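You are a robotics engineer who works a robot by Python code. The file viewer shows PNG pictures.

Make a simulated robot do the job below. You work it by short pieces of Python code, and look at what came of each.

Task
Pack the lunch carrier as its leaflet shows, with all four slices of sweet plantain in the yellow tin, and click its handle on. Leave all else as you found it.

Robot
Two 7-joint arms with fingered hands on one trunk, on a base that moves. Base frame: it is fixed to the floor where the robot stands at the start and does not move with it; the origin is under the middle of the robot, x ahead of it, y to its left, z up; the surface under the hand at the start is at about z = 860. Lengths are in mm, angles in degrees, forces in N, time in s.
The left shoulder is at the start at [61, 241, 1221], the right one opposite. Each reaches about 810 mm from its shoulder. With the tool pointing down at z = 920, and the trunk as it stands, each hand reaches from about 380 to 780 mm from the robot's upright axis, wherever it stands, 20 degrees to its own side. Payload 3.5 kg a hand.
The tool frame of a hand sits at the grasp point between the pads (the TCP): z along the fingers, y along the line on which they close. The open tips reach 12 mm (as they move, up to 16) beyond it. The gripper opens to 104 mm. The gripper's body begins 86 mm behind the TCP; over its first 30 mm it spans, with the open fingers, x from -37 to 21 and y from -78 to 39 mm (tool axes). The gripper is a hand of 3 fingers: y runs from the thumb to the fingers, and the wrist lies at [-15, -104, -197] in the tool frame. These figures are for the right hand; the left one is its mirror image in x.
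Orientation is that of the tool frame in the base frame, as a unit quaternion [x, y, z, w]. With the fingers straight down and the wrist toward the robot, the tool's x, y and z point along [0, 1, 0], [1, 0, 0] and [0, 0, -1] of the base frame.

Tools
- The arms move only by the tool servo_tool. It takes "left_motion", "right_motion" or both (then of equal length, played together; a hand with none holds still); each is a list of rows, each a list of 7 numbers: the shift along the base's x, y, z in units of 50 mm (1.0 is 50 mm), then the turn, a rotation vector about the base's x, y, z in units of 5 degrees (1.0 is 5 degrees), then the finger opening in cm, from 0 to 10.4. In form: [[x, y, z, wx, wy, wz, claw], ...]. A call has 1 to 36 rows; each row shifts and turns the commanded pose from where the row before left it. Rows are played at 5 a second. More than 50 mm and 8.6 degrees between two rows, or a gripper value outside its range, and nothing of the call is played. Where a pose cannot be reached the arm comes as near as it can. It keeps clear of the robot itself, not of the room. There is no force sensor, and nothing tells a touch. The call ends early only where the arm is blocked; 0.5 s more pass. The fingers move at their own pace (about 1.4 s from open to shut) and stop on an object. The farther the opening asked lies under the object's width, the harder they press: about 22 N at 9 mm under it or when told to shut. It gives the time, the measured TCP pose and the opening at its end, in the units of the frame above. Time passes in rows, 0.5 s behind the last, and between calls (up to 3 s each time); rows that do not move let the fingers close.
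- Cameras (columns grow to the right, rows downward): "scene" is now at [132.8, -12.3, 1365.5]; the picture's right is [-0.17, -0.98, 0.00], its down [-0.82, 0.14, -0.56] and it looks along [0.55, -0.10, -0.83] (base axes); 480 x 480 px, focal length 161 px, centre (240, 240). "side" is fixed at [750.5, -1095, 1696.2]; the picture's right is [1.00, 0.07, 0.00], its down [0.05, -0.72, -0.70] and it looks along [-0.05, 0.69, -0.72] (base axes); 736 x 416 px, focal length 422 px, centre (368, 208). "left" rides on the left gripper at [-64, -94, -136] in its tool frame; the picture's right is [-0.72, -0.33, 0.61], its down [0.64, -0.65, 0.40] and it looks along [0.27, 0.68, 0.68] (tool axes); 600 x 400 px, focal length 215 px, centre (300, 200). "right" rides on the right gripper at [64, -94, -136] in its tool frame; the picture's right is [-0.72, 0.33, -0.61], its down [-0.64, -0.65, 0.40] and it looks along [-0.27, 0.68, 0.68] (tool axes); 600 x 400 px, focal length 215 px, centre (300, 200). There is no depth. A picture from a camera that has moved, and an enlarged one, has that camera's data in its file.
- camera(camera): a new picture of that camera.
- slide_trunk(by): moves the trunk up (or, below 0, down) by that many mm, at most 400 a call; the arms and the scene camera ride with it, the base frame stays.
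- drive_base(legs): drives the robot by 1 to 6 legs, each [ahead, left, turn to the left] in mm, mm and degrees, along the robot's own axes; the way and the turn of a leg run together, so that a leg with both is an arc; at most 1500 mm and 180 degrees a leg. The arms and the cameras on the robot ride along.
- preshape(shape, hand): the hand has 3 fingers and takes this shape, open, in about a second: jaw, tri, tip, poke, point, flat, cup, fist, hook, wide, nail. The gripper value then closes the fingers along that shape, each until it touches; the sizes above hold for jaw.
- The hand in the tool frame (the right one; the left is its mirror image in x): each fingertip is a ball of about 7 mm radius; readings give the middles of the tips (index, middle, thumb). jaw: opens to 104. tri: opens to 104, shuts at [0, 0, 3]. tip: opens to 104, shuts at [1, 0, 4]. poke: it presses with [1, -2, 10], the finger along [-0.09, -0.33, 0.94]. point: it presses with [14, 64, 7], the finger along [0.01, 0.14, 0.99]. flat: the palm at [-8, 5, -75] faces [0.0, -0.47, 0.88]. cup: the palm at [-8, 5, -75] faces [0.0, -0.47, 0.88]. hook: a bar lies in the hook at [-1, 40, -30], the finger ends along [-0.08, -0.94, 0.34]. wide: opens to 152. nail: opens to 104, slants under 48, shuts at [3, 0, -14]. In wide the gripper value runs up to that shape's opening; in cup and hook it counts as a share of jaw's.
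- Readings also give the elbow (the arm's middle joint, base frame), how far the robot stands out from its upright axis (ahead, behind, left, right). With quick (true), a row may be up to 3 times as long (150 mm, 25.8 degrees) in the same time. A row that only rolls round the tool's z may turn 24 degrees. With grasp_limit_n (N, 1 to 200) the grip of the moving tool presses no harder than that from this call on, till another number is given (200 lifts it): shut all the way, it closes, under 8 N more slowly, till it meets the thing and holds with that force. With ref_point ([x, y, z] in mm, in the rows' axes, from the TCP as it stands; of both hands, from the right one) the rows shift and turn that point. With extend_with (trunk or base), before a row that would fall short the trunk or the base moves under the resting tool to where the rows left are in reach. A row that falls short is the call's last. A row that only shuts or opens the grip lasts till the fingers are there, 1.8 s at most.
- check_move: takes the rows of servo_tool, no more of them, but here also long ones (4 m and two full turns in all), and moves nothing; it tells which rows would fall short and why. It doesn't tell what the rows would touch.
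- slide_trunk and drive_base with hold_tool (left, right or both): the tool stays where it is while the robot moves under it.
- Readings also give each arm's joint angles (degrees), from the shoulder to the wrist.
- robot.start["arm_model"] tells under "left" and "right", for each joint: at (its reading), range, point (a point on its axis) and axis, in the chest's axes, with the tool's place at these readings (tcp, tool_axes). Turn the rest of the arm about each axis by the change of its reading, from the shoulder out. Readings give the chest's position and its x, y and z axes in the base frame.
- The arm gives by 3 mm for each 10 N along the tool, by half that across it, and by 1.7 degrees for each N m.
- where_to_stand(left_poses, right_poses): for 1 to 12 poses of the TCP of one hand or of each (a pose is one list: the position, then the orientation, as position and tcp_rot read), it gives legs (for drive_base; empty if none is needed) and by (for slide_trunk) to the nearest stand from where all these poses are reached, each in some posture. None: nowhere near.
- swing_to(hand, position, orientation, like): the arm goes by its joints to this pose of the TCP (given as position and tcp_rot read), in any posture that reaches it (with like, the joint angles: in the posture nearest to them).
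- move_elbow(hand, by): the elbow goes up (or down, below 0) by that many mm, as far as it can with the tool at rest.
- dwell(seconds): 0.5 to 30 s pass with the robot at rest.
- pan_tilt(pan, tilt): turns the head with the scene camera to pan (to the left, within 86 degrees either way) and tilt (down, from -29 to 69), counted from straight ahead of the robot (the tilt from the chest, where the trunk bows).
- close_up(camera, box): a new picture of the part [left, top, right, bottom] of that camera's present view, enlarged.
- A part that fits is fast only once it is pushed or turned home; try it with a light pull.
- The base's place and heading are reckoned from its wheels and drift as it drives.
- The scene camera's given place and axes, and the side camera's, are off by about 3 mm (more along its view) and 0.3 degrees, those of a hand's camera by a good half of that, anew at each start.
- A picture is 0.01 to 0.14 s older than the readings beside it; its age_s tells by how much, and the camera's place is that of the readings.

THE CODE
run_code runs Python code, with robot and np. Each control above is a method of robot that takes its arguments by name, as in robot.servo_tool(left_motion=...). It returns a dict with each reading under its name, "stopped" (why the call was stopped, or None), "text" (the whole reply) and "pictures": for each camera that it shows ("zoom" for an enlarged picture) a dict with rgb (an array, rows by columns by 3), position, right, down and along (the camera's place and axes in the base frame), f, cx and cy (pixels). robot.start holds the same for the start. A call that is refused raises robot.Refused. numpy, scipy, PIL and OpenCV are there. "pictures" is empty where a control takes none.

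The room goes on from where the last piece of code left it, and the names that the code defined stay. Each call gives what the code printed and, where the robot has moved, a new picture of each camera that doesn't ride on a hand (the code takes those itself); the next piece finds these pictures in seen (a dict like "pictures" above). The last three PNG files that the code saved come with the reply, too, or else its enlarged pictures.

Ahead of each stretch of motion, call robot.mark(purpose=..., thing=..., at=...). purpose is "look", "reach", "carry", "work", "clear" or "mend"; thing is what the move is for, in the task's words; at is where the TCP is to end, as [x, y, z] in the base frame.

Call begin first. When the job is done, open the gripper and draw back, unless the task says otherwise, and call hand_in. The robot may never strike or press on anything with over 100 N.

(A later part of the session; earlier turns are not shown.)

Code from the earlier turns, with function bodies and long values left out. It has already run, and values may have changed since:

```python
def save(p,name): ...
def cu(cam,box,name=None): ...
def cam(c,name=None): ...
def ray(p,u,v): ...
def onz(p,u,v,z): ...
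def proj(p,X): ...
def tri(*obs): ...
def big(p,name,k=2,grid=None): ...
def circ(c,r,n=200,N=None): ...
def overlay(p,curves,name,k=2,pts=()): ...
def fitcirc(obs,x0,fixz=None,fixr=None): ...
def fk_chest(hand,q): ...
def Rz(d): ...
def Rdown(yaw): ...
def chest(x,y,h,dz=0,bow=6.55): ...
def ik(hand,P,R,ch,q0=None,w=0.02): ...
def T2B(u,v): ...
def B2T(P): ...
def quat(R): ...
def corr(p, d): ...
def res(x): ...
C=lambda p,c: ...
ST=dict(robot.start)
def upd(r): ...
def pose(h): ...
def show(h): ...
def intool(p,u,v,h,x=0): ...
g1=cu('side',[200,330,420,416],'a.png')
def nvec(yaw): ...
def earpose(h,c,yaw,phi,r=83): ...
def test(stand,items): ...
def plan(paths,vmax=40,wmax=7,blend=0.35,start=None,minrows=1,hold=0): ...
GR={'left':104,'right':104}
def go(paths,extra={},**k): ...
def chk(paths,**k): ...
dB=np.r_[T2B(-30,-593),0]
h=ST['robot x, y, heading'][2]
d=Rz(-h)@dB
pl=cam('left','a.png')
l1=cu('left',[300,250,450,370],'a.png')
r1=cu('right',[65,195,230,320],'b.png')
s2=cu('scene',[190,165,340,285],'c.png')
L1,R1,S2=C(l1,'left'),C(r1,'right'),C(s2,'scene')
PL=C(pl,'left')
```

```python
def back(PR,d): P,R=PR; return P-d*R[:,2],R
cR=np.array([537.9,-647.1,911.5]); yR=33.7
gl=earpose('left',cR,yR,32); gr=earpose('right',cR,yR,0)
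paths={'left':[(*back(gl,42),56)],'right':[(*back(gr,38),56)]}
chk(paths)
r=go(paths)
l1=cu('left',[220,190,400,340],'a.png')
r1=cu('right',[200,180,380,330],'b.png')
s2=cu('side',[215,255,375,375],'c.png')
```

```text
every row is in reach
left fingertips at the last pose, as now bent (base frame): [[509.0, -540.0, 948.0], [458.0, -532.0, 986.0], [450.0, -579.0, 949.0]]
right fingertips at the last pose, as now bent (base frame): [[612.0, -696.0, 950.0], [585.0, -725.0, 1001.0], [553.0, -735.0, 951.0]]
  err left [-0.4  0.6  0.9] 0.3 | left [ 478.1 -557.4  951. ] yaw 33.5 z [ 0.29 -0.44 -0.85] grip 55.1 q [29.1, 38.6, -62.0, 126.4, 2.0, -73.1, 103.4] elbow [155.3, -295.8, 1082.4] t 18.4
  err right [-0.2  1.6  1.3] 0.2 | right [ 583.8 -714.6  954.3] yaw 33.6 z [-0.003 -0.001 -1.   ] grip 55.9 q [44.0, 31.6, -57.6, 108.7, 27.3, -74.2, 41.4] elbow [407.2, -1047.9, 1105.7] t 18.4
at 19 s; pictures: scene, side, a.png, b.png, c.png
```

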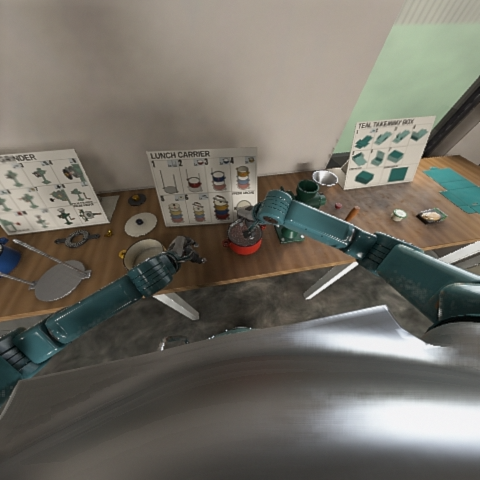

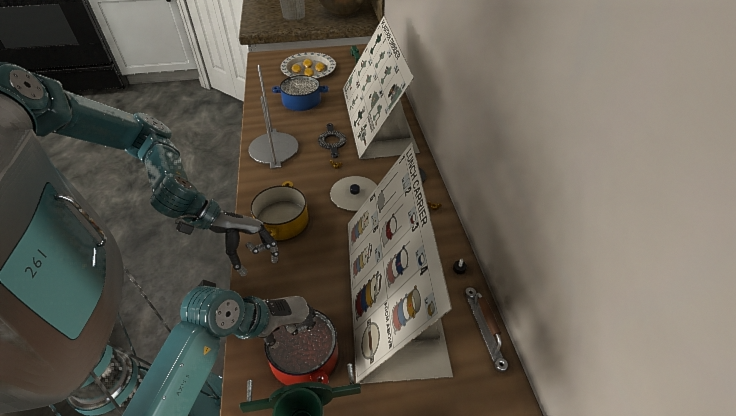

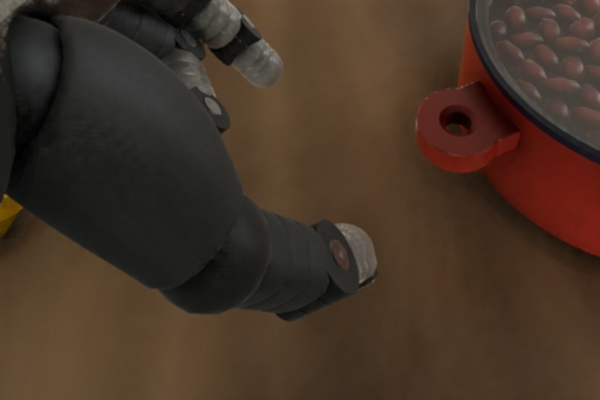

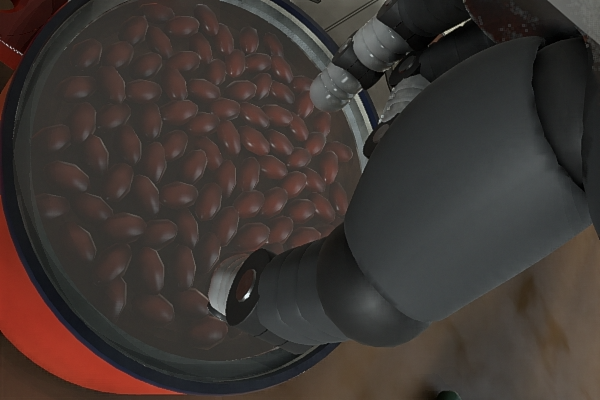

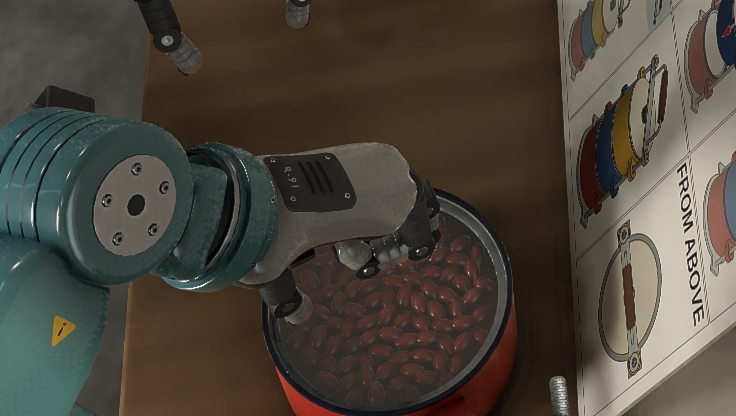

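```python
pl=cam('left','a.png'); pr=cam('right','b.png')
s2=cu('scene',[190,170,320,280],'c.png')
print(onz(C(l1,'left'),455,120,917))
```

```text
[ 515.3452056  -602.98739537  917.        ]
at 19 s; pictures: a.png, b.png, c.png
```

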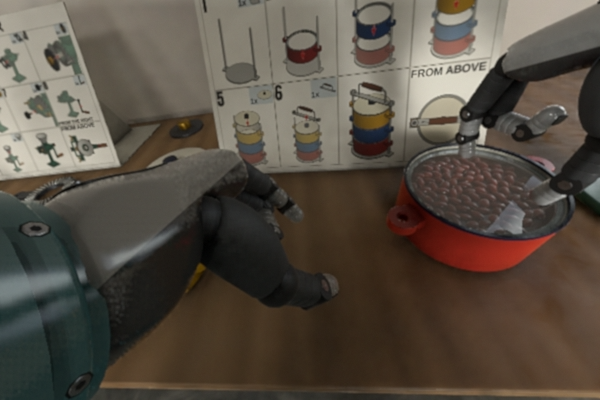

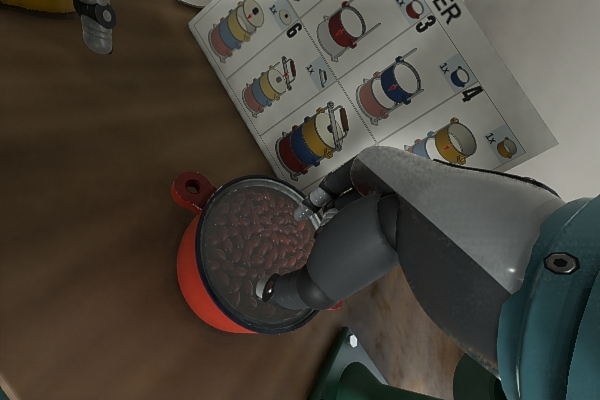

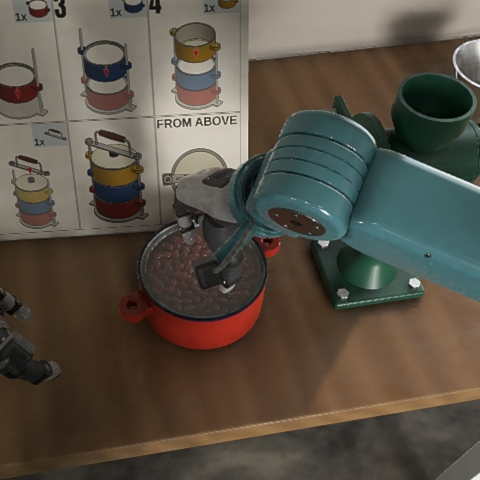

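```python
l1=cu('left',[375,125,595,280],'a.png')
r1=cu('right',[160,160,360,345],'b.png')
d2=cu('side',[235,290,375,400],'c.png')
L1,R1,S2=C(l1,'left'),C(r1,'right'),C(s2,'scene')
print(onz(C(pl,'left'),403,217,917),onz(C(pr,'right'),192,188,917),onz(S2,133,306,917),onz(S2,268,243,917))
```

```text
[ 542.20122222 -635.35648785  917.        ] [ 540.86668154 -639.76671339  917.        ] [ 543.9242091  -637.84388583  917.        ] [ 637.76124197 -780.84232191  917.        ]
at 19 s; pictures: a.png, b.png, c.png
```

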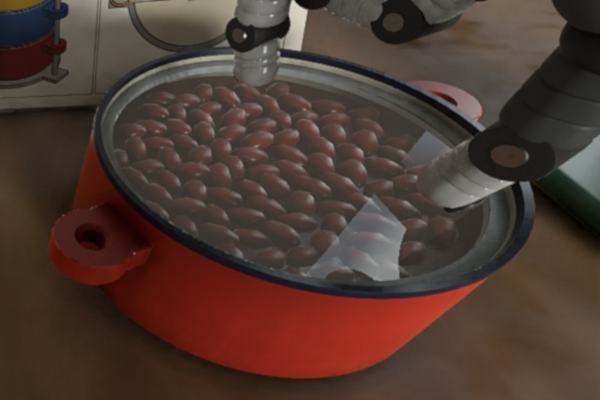

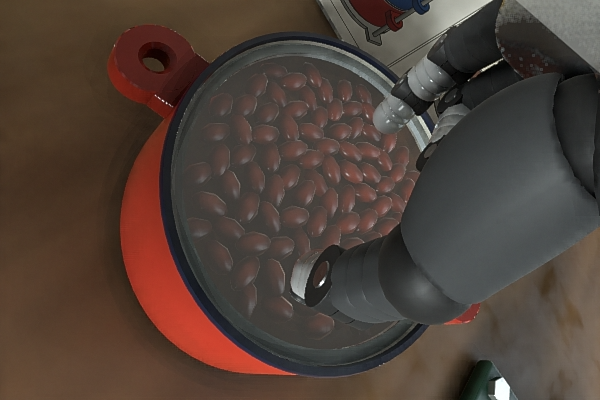

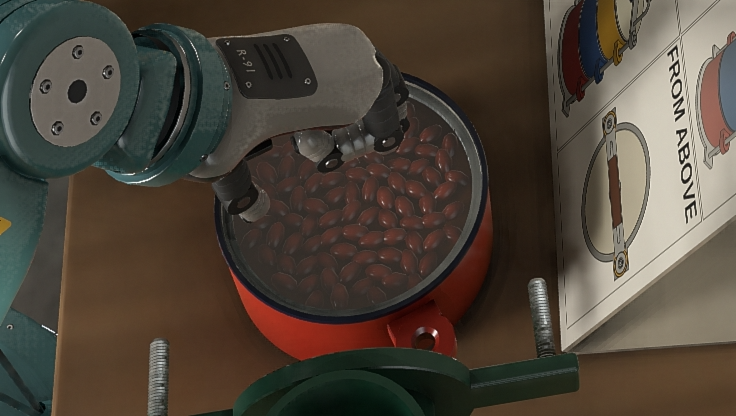

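```python
D2=C(d2,'side')
print('L ear',tri((L1,89,235),(R1,153,56),(S2,133,306)),onz(L1,89,235,917),onz(R1,153,56,917))
print('R ear',onz(D2,425,338,917))
eL=np.array([542.6,-637.3,911.5]); yR=33.5
n,e=nvec(yR); cR=eL-86*e
gl=earpose('left',cR,yR,32)
robot.mark(purpose='reach',thing='red tin',at=gl[0].round().tolist())
r=go({'left':[(*back(gl,35),56),(*gl,56)]},vmax=30)
l1=cu('left',[220,190,400,340],'a.png')
r1=cu('right',[120,110,270,240],'b.png')
d2=cu('side',[235,270,335,340],'c.png')
```

```text
L ear (array([ 544.5, -636.3,  914.3]), [1.5, 1.8, 1.5]) [ 543.26923915 -634.46751522  917.        ] [ 541.50869677 -637.87376724  917.        ]
R ear [ 638.2806528  -784.53316126  917.        ]
  err left [ 1.1 -0.3  0.4] 0.4 | left [ 544.3 -638.6  914.9] yaw 33.5 z [ 0.288 -0.44  -0.851] grip 55.1 q [33.6, 18.4, -65.8, 104.2, -3.0, -70.9, 102.5] elbow [216.2, -384.3, 1053.4] t 20.3
at 20 s; pictures: scene, side, a.png, b.png, c.png
```

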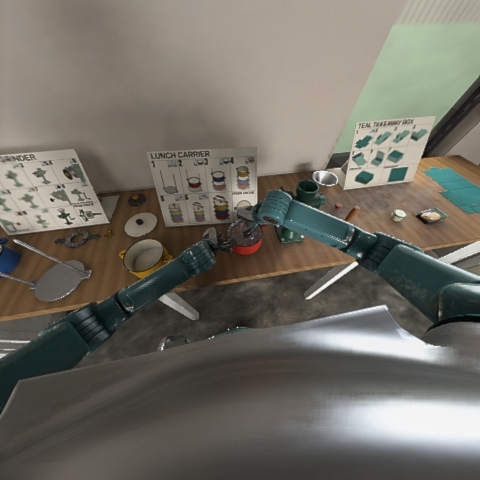

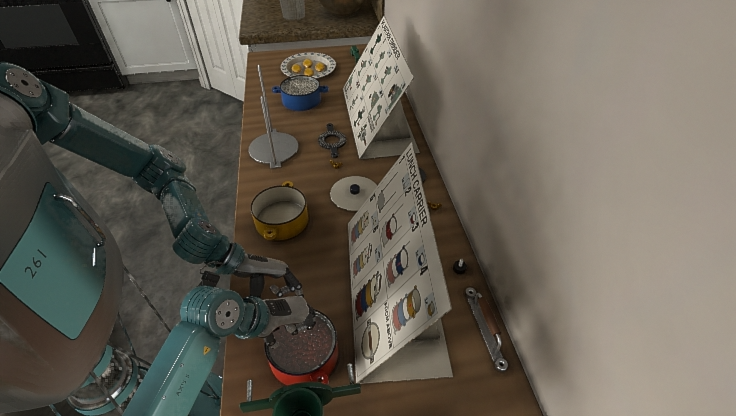

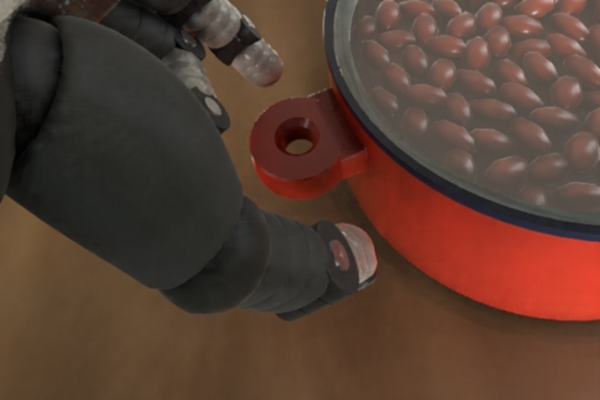

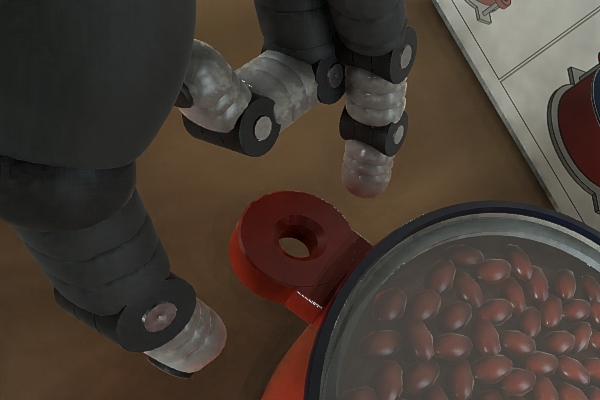

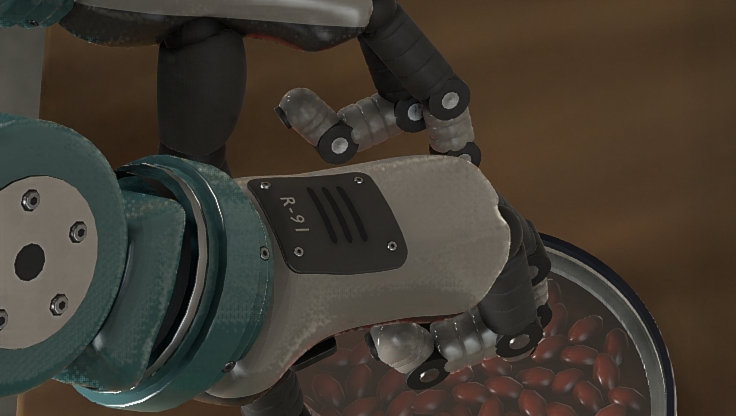

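```python
L1,R1=C(l1,'left'),C(r1,'right')
def tips(h):
    P,R=pose(h); return [P+R@np.array(t) for t in ST[h+'_fingertips']]
print('hole',tri((L1,297,133),(R1,298,236)))
print('index',tri((L1,262,66),(R1,364,177)),'thumb',tri((L1,358,252),(R1,203,343)))
print(np.round(tips('left'),1), ST['left_fingertips'])
overlay(L1,[],'a.png',2,tips('left')); overlay(R1,[],'b.png',2,tips('left'))
```

```text
hole (array([ 542.3, -639.8,  921.1]), [1.0, 1.0])
index (array([ 571. , -620.1,  913.7]), [0.8, 0.8]) thumb (array([ 514.5, -661.2,  913.8]), [0.7, 0.7])
[[ 575.1 -621.   911.6]
 [ 523.6 -612.7  949.9]
 [ 514.9 -659.8  913. ]] [[-0.3, 35.4, 3.9], [9.7, -3.1, -47.1], [-0.2, -36.2, 2.5]]
at 20 s; pictures: a.png, b.png
```

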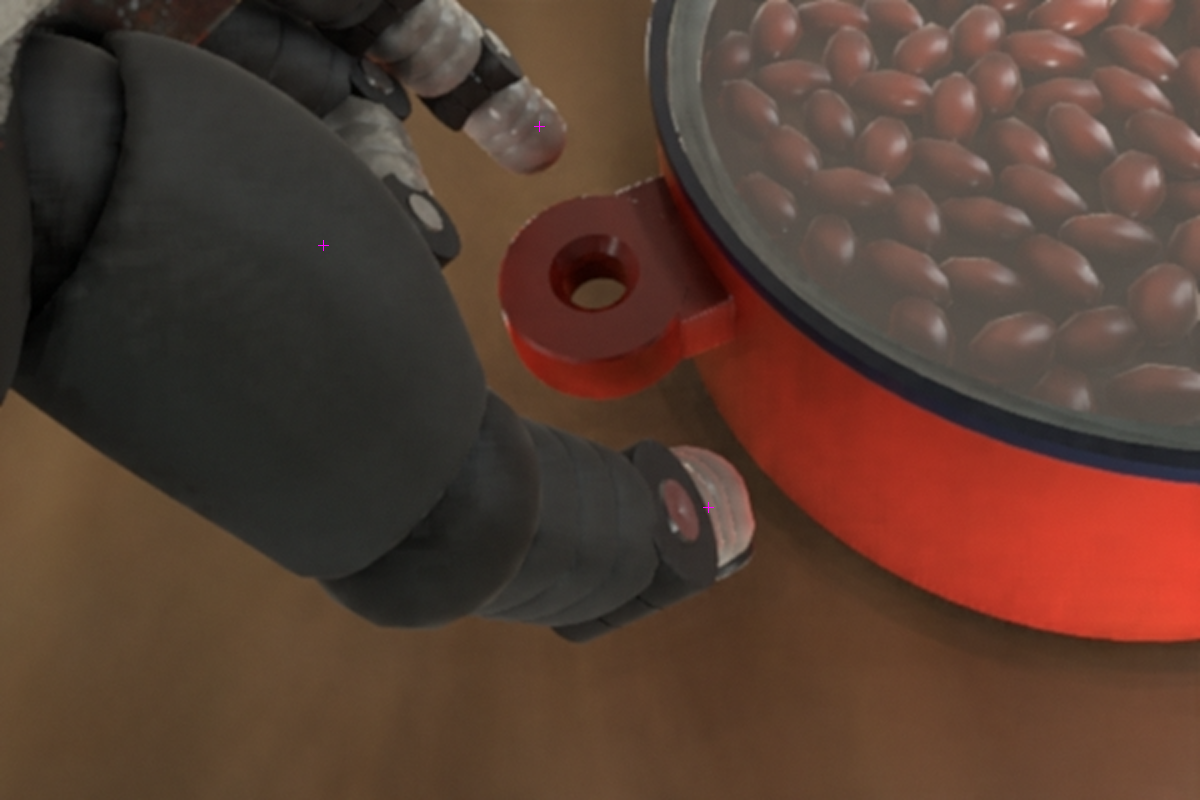

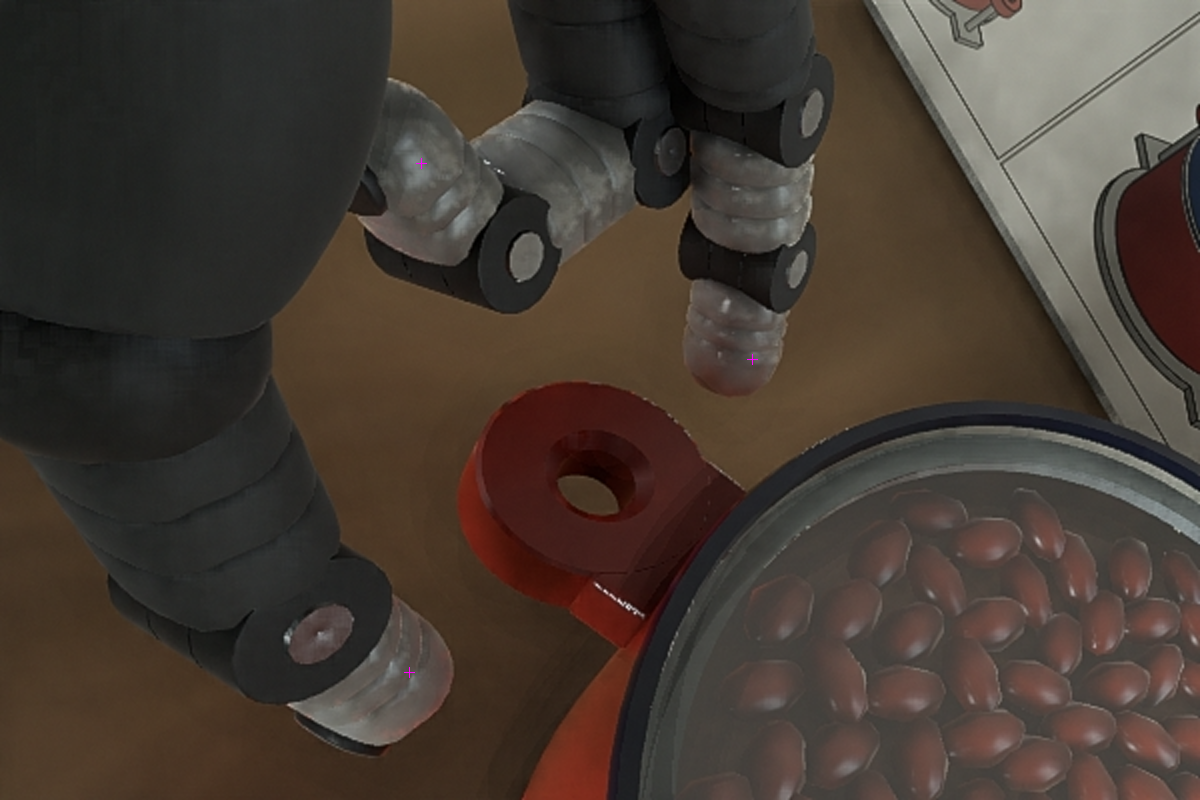

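```python
def grip(d,extra={}):
    rows={h+'_motion':[[0,0,0,0,0,0,g/10]] for h,g in d.items()}
    r=upd(robot.servo_tool(**rows,**extra))
    for h,g in d.items(): GR[h]=g; show(h); print('   tips',ST[h+'_fingertips'])
    return r
grip({'left':16})
l1=cu('left',[220,190,400,340],'a.png')
r1=cu('right',[120,110,270,240],'b.png')
```

```text
left [ 543.2 -637.7  913.8] yaw 33.8 z [ 0.29  -0.438 -0.851] grip 27.5 q [33.6, 18.5, -65.8, 104.1, -3.1, -70.9, 102.6] elbow [215.5, -382.6, 1051.9] t 21.6
   tips [[-1.4, 18.2, 4.2], [8.7, -3.7, -51.9], [-0.6, -19.8, 2.3]]
at 22 s; pictures: scene, side, a.png, b.png
```

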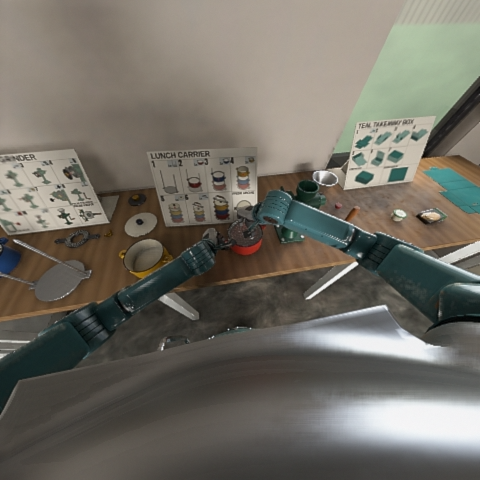

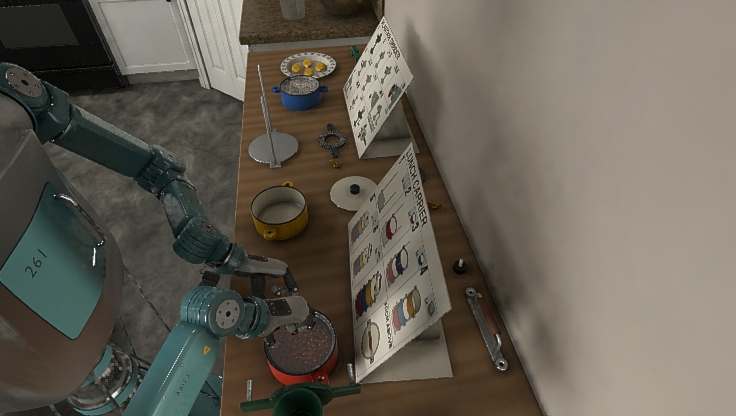

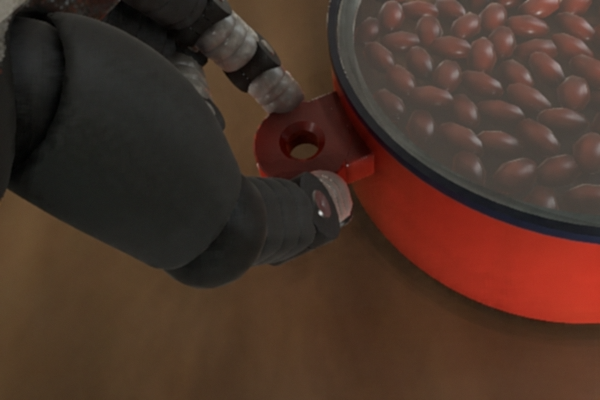

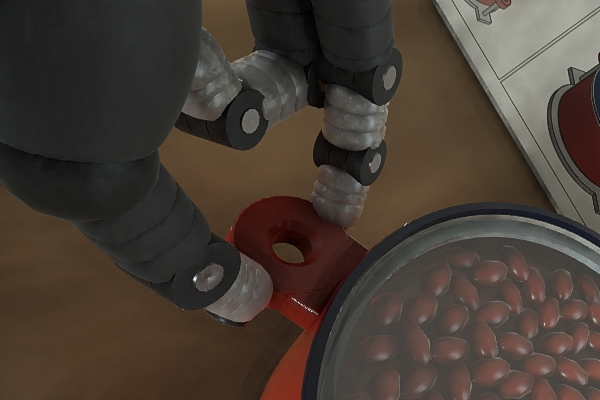

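```python
def xf(PR,c0,y0,c1,y1):
    P,R=PR; Q=Rz(y1-y0); return np.array(c1)+Q@(P-np.array(c0)),Q@R
c1=np.r_[T2B(385,-730),911.5]; y1=22
gl1=xf(gl,cR,yR,c1,y1)
gr1=earpose('right',c1+[0,0,1],y1,10,r=84)
robot.mark(purpose='work',thing='red tin',at=gl1[0].round().tolist())
r=go({'left':[(*gl1,16)],'right':[(*back(gr1,36),56)]},vmax=22)
l1=cu('left',[240,120,600,360],'a.png')
r1=cu('right',[130,120,400,340],'b.png')
d2=cu('side',[215,255,375,375],'c.png')
```

```text
err left [ 2.1 -1.8  0.8] 0.6 | left [ 512.9 -545.   915.3] yaw 22.3 z [ 0.207 -0.495 -0.844] grip 18.5 q [34.7, 41.4, -64.8, 112.9, 12.2, -51.8, 93.5] elbow [169.1, -282.8, 1101.3] t 23.5
  err right [-1.2 -0.4  0.2] 0.3 | right [ 575.4 -706.5  951.6] yaw 22.3 z [-0.064  0.163 -0.985] grip 55.9 q [39.7, 31.3, -54.2, 110.3, 25.0, -73.3, 54.2] elbow [393.4, -1047.6, 1089.5] t 23.5
at 23 s; pictures: scene, side, a.png, b.png, c.png
```

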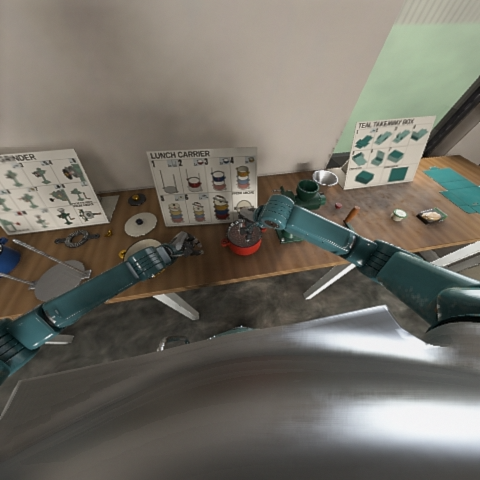

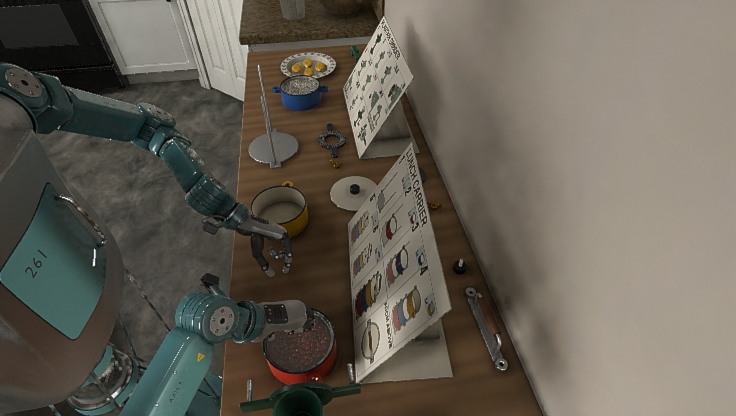

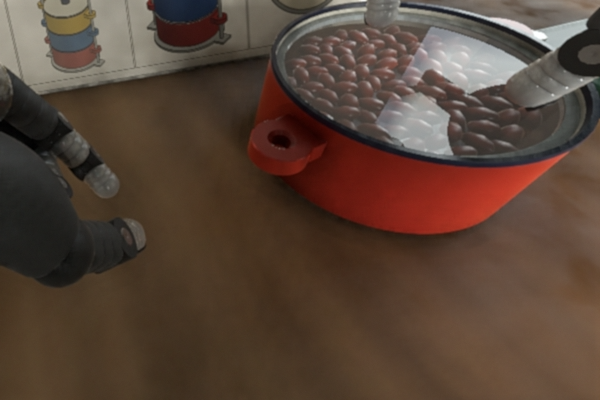

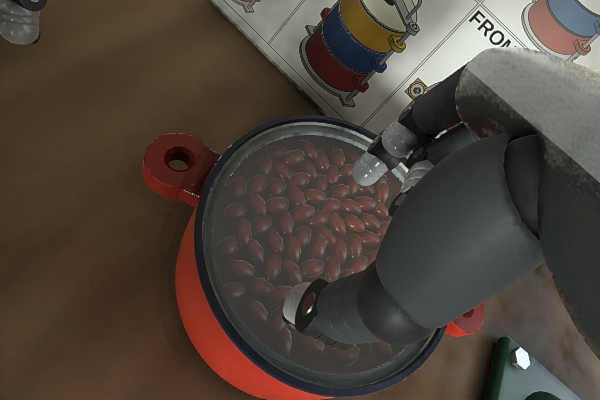

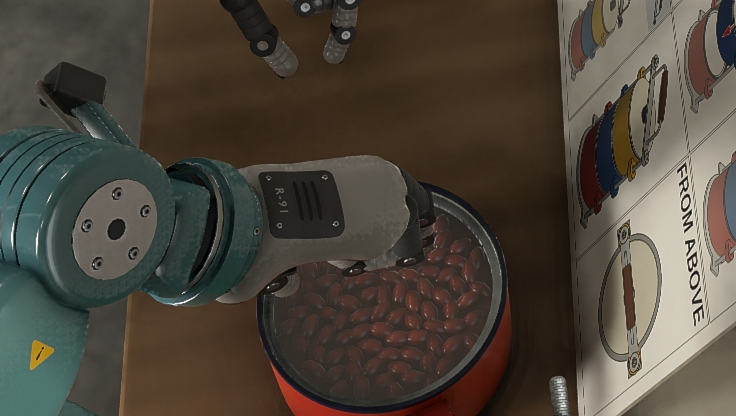

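```python
L2,R2=C(l1,'left'),C(r1,'right')
print('hole now',tri((L2,280,139),(R2,178,158)),onz(L2,280,139,919.5),onz(R2,178,158,919.5))
print('R ear',onz(R2,467,312,919.5))
# ring size from the earlier close views
print('ring',fitcirc([(R1,[(237,228),(287,191),(333,208),(245,263),(280,284)]),(L1,[(250,145),(298,98),(265,106),(298,181),(262,170)])],[542,-640,921,14.5],fixz=921))
print('hole chamfer',fitcirc([(R1,[(274,232),(298,215),(327,245),(300,261)]),(L1,[(275,136),(297,117),(319,133),(298,155)])],[542,-640,921,6],fixz=921))
print('bracket',onz(L1,365,150,921),onz(L1,332,89,921),onz(L1,340,160,921))
d2=cu('side',[235,290,375,400],'a.png')
```

```text
hole now (array([ 548.3, -629.9,  914.2]), [0.5, 0.5]) [ 544.22409965 -627.32198789  919.5       ] [ 545.57976892 -632.37647002  919.5       ]
R ear [ 624.81154871 -787.93373643  919.5       ]
ring (array([ 541.6, -641. ,  921. ,   14.8]), np.float64(2.0))
hole chamfer (array([ 542.4, -640.4,  921. ,    6.7]), np.float64(1.3))
bracket [ 540.93045812 -659.12503233  921.        ] [ 560.34023089 -646.24514265  921.        ] [ 536.69500225 -652.82790949  921.        ]
at 23 s; pictures: a.png
```

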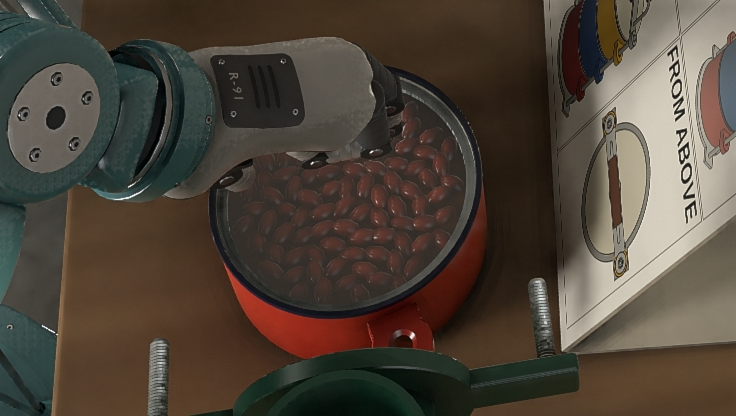

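```python
eL=np.array([545.3,-629.8,912.5]); yR=27.2
n,e=nvec(yR); cR=eL-86*e
gl=earpose('left',cR,yR,30,r=82.5)
robot.mark(purpose='mend',thing='red tin',at=gl[0].round().tolist())
upd(robot.preshape(shape='jaw',hand='left')); GR['left']=104
P,R=back(gl,22)
r=go({'left':[(P+8*e,R,56),(*gl,52)]},vmax=22)
l1=cu('left',[220,190,400,340],'a.png')
r1=cu('right',[120,110,270,240],'b.png')
print(ST['left_fingertips'],np.round(tips('left'),1))
```

```text
err left [-0.9  1.4 -0.5] 0.7 | left [ 545.2 -630.   915. ] yaw 26.5 z [ 0.225 -0.448 -0.865] grip 49.5 q [37.1, 22.2, -67.4, 104.3, 3.8, -65.9, 97.0] elbow [223.2, -360.5, 1066.0] t 26.3
[[-5.1, 30.4, 4.0], [11.2, 31.4, 4.2], [-0.2, -31.9, 3.4]] [[ 575.3 -622.2  914.1]
 [ 569.9 -609.2  905.8]
 [ 517.5 -645.9  912.1]]
at 26 s; pictures: scene, side, a.png, b.png
```

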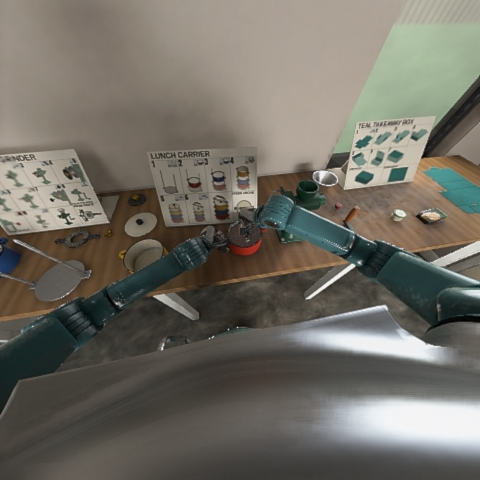

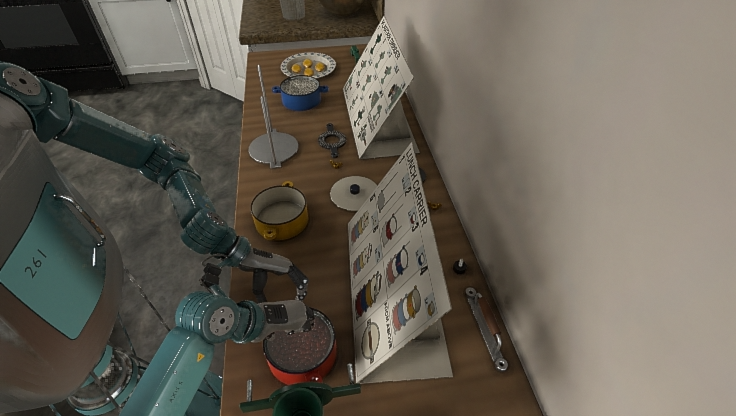

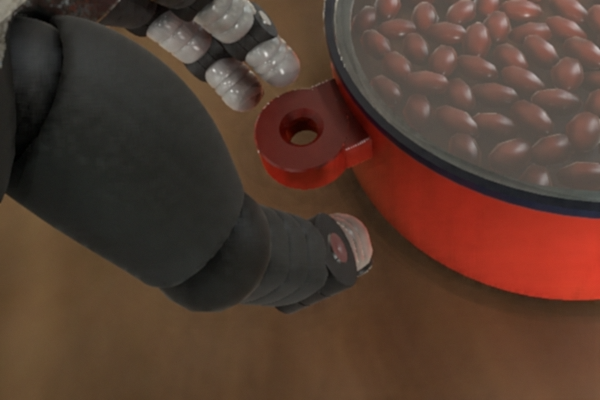

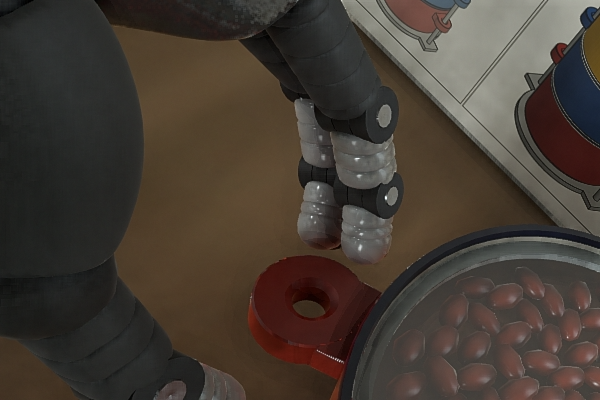

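```python
L1,R1=C(l1,'left'),C(r1,'right')
print('hole',tri((L1,301,126),(R1,311,297)))
print('index',tri((L1,279,66),(R1,365,240)),'middle',tri((L1,243,92),(R1,320,228)))
grip({'left':0})
l1=cu('left',[220,190,400,340],'a.png')
r1=cu('right',[120,130,270,260],'b.png')
```

```text
hole (array([ 547.3, -631.2,  916.3]), [0.0, 0.0])
index (array([ 571.8, -620.9,  915.3]), [0.4, 0.4]) middle (array([ 565.7, -608.1,  908.6]), [0.2, 0.2])
left [ 545.3 -629.9  914.7] yaw 26.7 z [ 0.225 -0.448 -0.865] grip 26.3 q [37.1, 22.2, -67.4, 104.3, 3.8, -66.0, 97.0] elbow [223.2, -360.5, 1066.0] t 28.4
   tips [[-5.8, 23.5, 2.6], [10.8, 18.2, 3.4], [-0.3, -15.0, 1.9]]
at 28 s; pictures: scene, side, a.png, b.png
```

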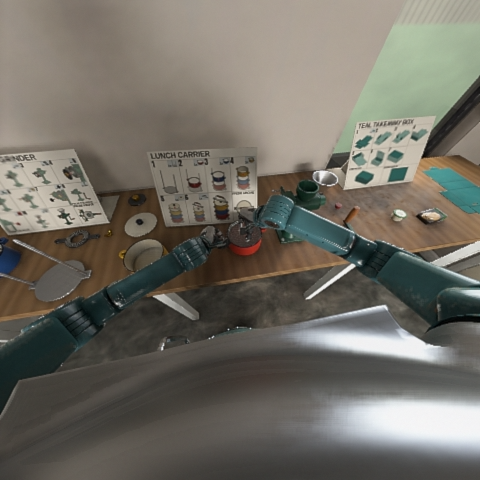

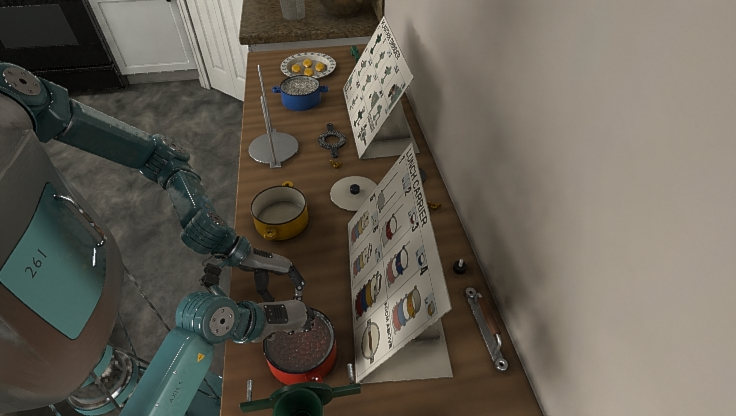

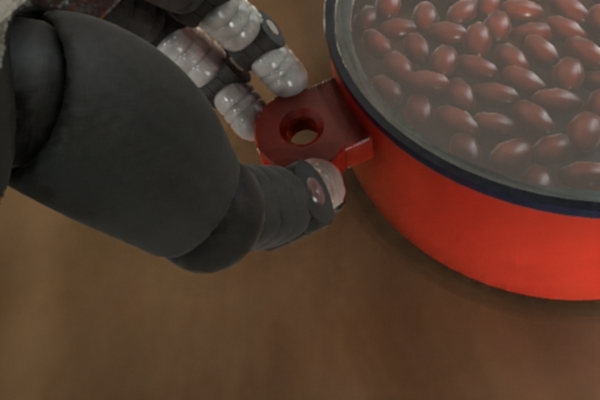

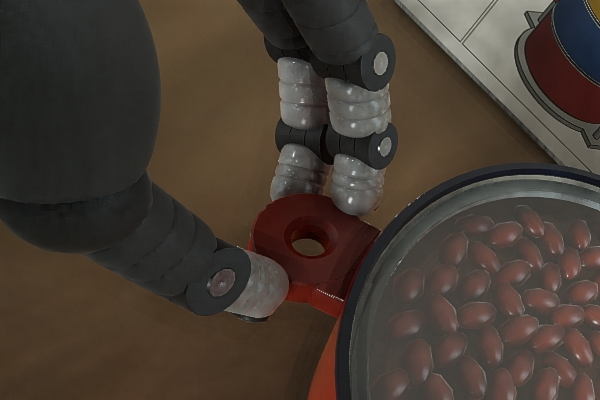

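```python
l1=cu('left',[265,200,355,275],'a.png')
r1=cu('right',[160,165,240,240],'b.png')
s2=cu('scene',[195,215,255,265],'c.png')
```

```text
at 28 s; pictures: a.png, b.png, c.png
```

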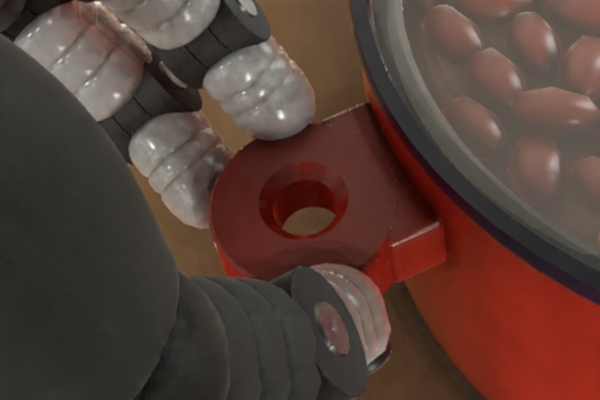

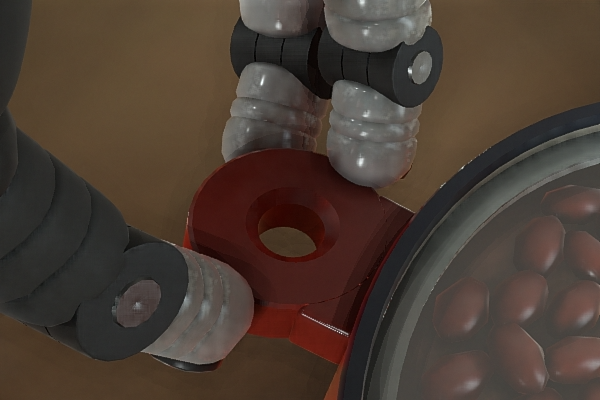

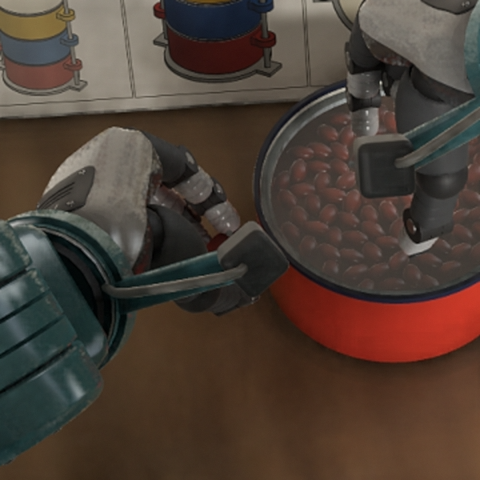

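```python
L1,R1=C(l1,'left'),C(r1,'right')
P,R=pose('left')
for nm,a,b in [('thumb disc',(332,328),(137,303)),('index dip',(248,5),(422,67)),('bracket top',(392,245),(302,312)),('bracket bot',(393,281),(292,340)),('hole',(304,200),(291,223)),('index ball',(275,101),(367,146)),('middle ball',(197,190),(266,145)),('thumb ball',(345,310),(203,315))]:
    X,e_=tri((L1,*a),(R1,*b)); print(nm,X,e_,'tool',(R.T@(X-P)).round(1))
print(np.round(tips('left'),1))
```

```text
thumb disc [ 516.9 -640.5  935.1] [0.3, 0.3] tool [ -7.4 -30.1 -19.3]
index dip [ 575.9 -620.9  929.4] [0.8, 0.8] tool [-12.3  31.4  -9.9]
bracket top [ 541.5 -644.8  912.9] [0.1, 0.1] tool [ -9.1 -10.1   7.4]
bracket bot [ 542.3 -644.   900.2] [0.4, 0.4] tool [-2.5 -9.  18.2]
hole [ 547.3 -631.4  915.9] [0.1, 0.1] tool [-2.5  1.1  0.1]
index ball [ 565.1 -625.   917.7] [0.4, 0.4] tool [-5.4 19.9 -0.3]
middle ball [ 557.6 -610.1  902.4] [0.1, 0.1] tool [16.7 19.9  4.6]
thumb ball [ 528.  -639.5  917.8] [0.5, 0.5] tool [ -2.3 -19.8  -2.3]
[[ 569.1 -625.   915.4]
 [ 558.1 -614.9  906.4]
 [ 532.4 -637.7  913.2]]
at 28 s; pictures: none, as the robot has not moved
```

```python
ZE=906.5
eL=np.array([546.6,-630.5,ZE]); yR=27.2
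n,e=nvec(yR); cR=eL-86*e
gl=earpose('left',cR,yR,30,r=83)
robot.mark(purpose='mend',thing='red tin',at=gl[0].round().tolist())
grip({'left':44})
r=go({'left':[(*gl,44)]},vmax=10)
grip({'left':0})
l1=cu('left',[265,200,355,275],'a.png')
r1=cu('right',[160,165,240,240],'b.png')
```

```text
left [ 545.3 -630.1  915.3] yaw 26.5 z [ 0.225 -0.448 -0.865] grip 44.1 q [37.1, 22.2, -67.4, 104.4, 3.8, -66.0, 97.0] elbow [223.2, -360.5, 1066.0] t 29.7
   tips [[-5.8, 30.0, 3.2], [12.5, 27.7, 4.2], [0.1, -28.6, 2.8]]
  err left [-2.  -0.5 -1. ] 0.3 | left [ 545.2 -632.1  908.5] yaw 27.5 z [ 0.232 -0.444 -0.866] grip 44.4 q [36.5, 21.3, -67.4, 103.0, 2.5, -65.7, 97.8] elbow [220.4, -368.4, 1067.0] t 30.5
left [ 545.5 -631.8  908.3] yaw 27.5 z [ 0.231 -0.445 -0.865] grip 26.2 q [36.5, 21.3, -67.4, 103.0, 2.6, -65.7, 97.7] elbow [220.4, -368.4, 1067.0] t 32.4
   tips [[-5.6, 22.3, 4.6], [11.6, 21.9, 3.8], [-0.6, -16.7, 3.2]]
at 32 s; pictures: scene, side, a.png, b.png
```

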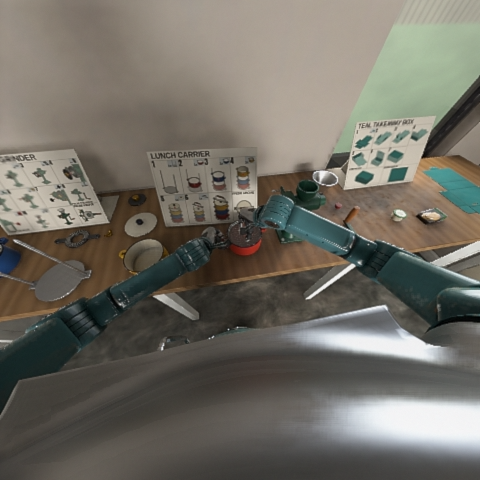

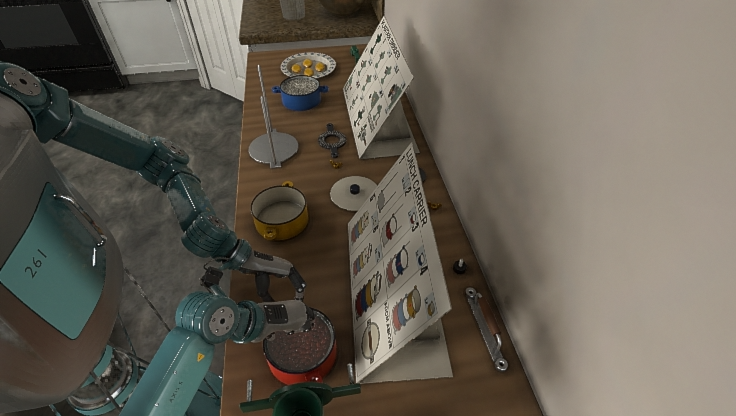

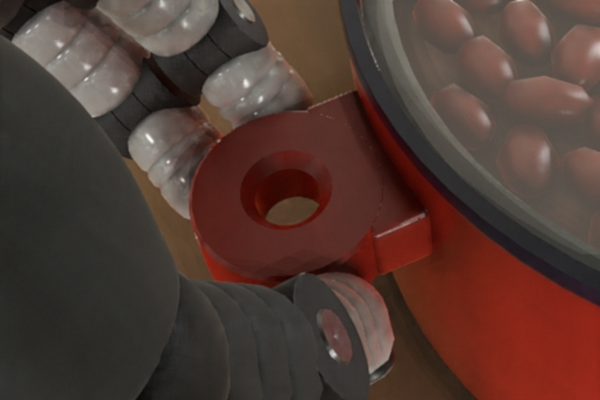

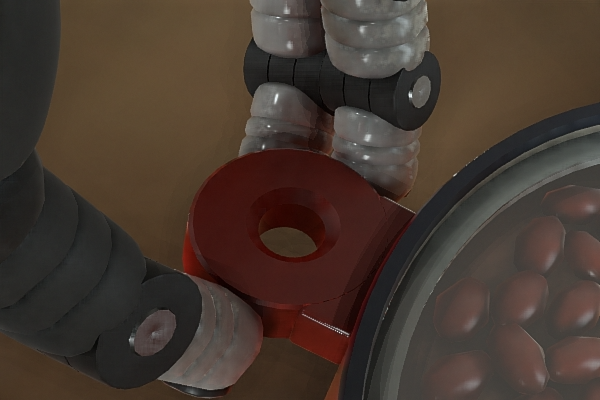

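```python
c1=np.r_[T2B(385,-730),ZE]; y1=22
gl1=xf(pose('left'),cR,yR,c1,y1)
gr1=earpose('right',c1,y1,10,r=83)
robot.mark(purpose='work',thing='red tin',at=gl1[0].round().tolist())
upd(robot.preshape(shape='jaw',hand='right')); GR['right']=104
r=go({'left':[(*gl1,0)],'right':[(*back(gr1,42),56)]},vmax=16)
l1=cu('left',[240,120,600,360],'a.png')
r1=cu('right',[100,80,400,340],'b.png')
d2=cu('side',[215,255,375,375],'c.png')
print(ST['left_fingertips'])
```

```text
err left [ 2.2 -1.6  1.5] 0.3 | left [ 511.4 -544.9  909.8] yaw 22.5 z [ 0.19  -0.466 -0.864] grip 22.8 q [34.7, 40.2, -65.2, 112.2, 11.9, -54.1, 92.5] elbow [171.4, -286.0, 1099.7] t 35.4
  err right [ 0.8 -1.1 -1.2] 0.2 | right [ 577.5 -707.2  950.1] yaw 21.9 z [-0.064  0.161 -0.985] grip 55.8 q [39.6, 31.0, -54.2, 109.9, 24.7, -73.3, 54.5] elbow [395.2, -1048.9, 1092.3] t 35.4
[[-5.6, 22.3, 4.6], [12.5, 18.9, 3.7], [-0.6, -15.5, 1.6]]
at 35 s; pictures: scene, side, a.png, b.png, c.png
```

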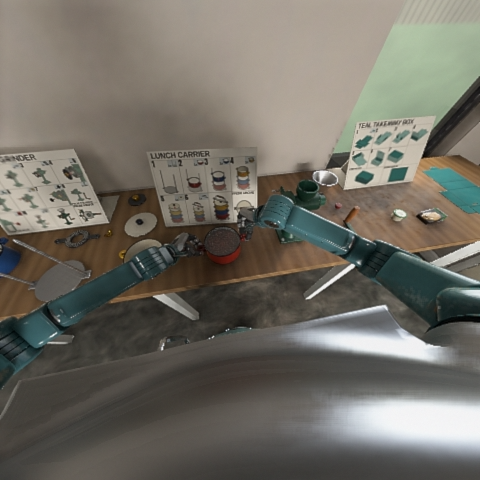

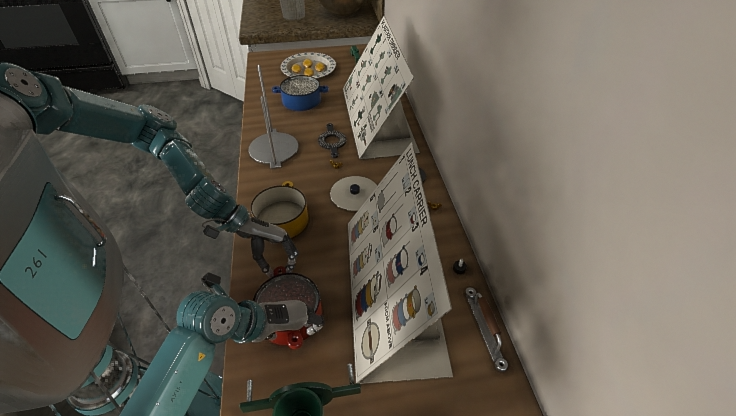

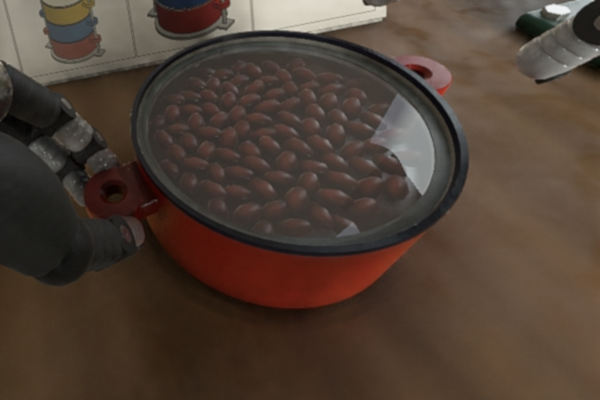

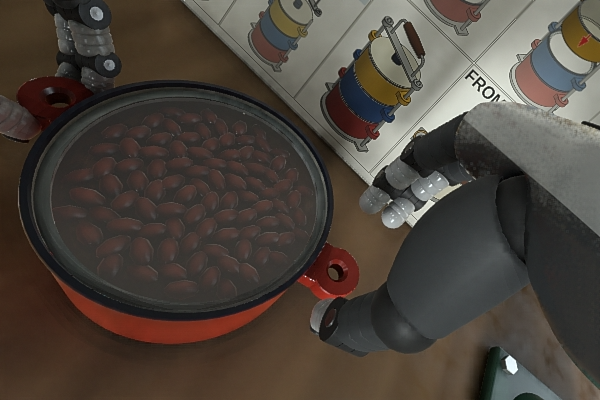

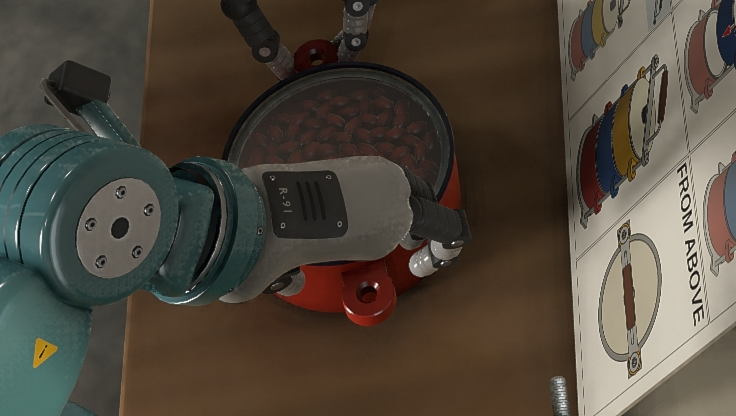

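```python
L1,R1,D2=C(l1,'left'),C(r1,'right'),C(d2,'side')
print('L',tri((L1,114,192),(R1,58,99)),tri((L1,114,192),(R1,58,99),(D2,318,54)))
print('R',tri((L1,418,69),(R1,338,271)),tri((L1,418,69),(R1,338,271),(D2,368,293)))
s2=cu('scene',[175,205,265,285],'a.png')
l2=cu('left',[265,200,355,275],'b.png')
```

```text
L (array([ 511.9, -545.4,  916.5]), [1.2, 1.2]) (array([ 512.5, -545.3,  915.3]), [1.3, 1.3, 0.8])
R (array([ 581.1, -706. ,  913.1]), [1.7, 1.7]) (array([ 578.8, -706.4,  914.5]), [3.3, 0.5, 2.9])
at 35 s; pictures: a.png, b.png
```

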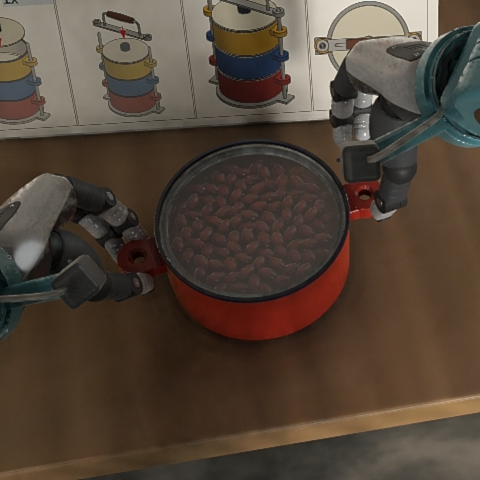

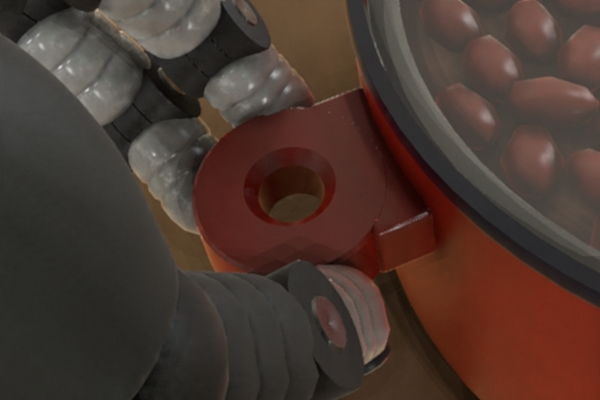

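```python
print(onz(R1,338,271,915.5))
c0=np.array([545.8,-625.5,ZE]); y0=22.5
c1=np.r_[T2B(385,-702),ZE]; y1=16.6
P,R=pose('left'); P=P+np.array([0,0,-0.5])
gl1=xf((P,R),c0,y0,c1,y1)
gr1=earpose('right',c1,y1,27,r=83)
robot.mark(purpose='reach',thing='red tin',at=gr1[0].round().tolist())
r=go({'left':[(*gl1,0),(*gl1,0)],'right':[(*back(gr1,32),54),(*gr1,50)]},vmax=16,wmax=5,blend=0.2)
r1=cu('right',[245,200,335,275],'a.png')
l1=cu('left',[420,125,530,205],'b.png')
d2=cu('side',[255,285,335,345],'c.png')
```

```text
[ 577.97358816 -706.80843165  915.5       ]
  err left [-0.4 -0.7  0.3] 0.3 | left [ 509.8 -511.6  909.6] yaw 16.6 z [ 0.142 -0.479 -0.866] grip 22.8 q [38.9, 47.2, -67.8, 110.1, 21.5, -43.8, 85.1] elbow [167.6, -258.3, 1126.8] t 37.4
  err right [-0.8 -0.8  0.2] 0.3 | right [ 559.5 -676.5  909.8] yaw 16.6 z [-0.126  0.433 -0.892] grip 50.0 q [28.5, 29.3, -49.8, 105.2, 23.0, -55.8, 61.0] elbow [352.1, -1048.7, 1059.9] t 37.4
at 37 s; pictures: scene, side, a.png, b.png, c.png
```

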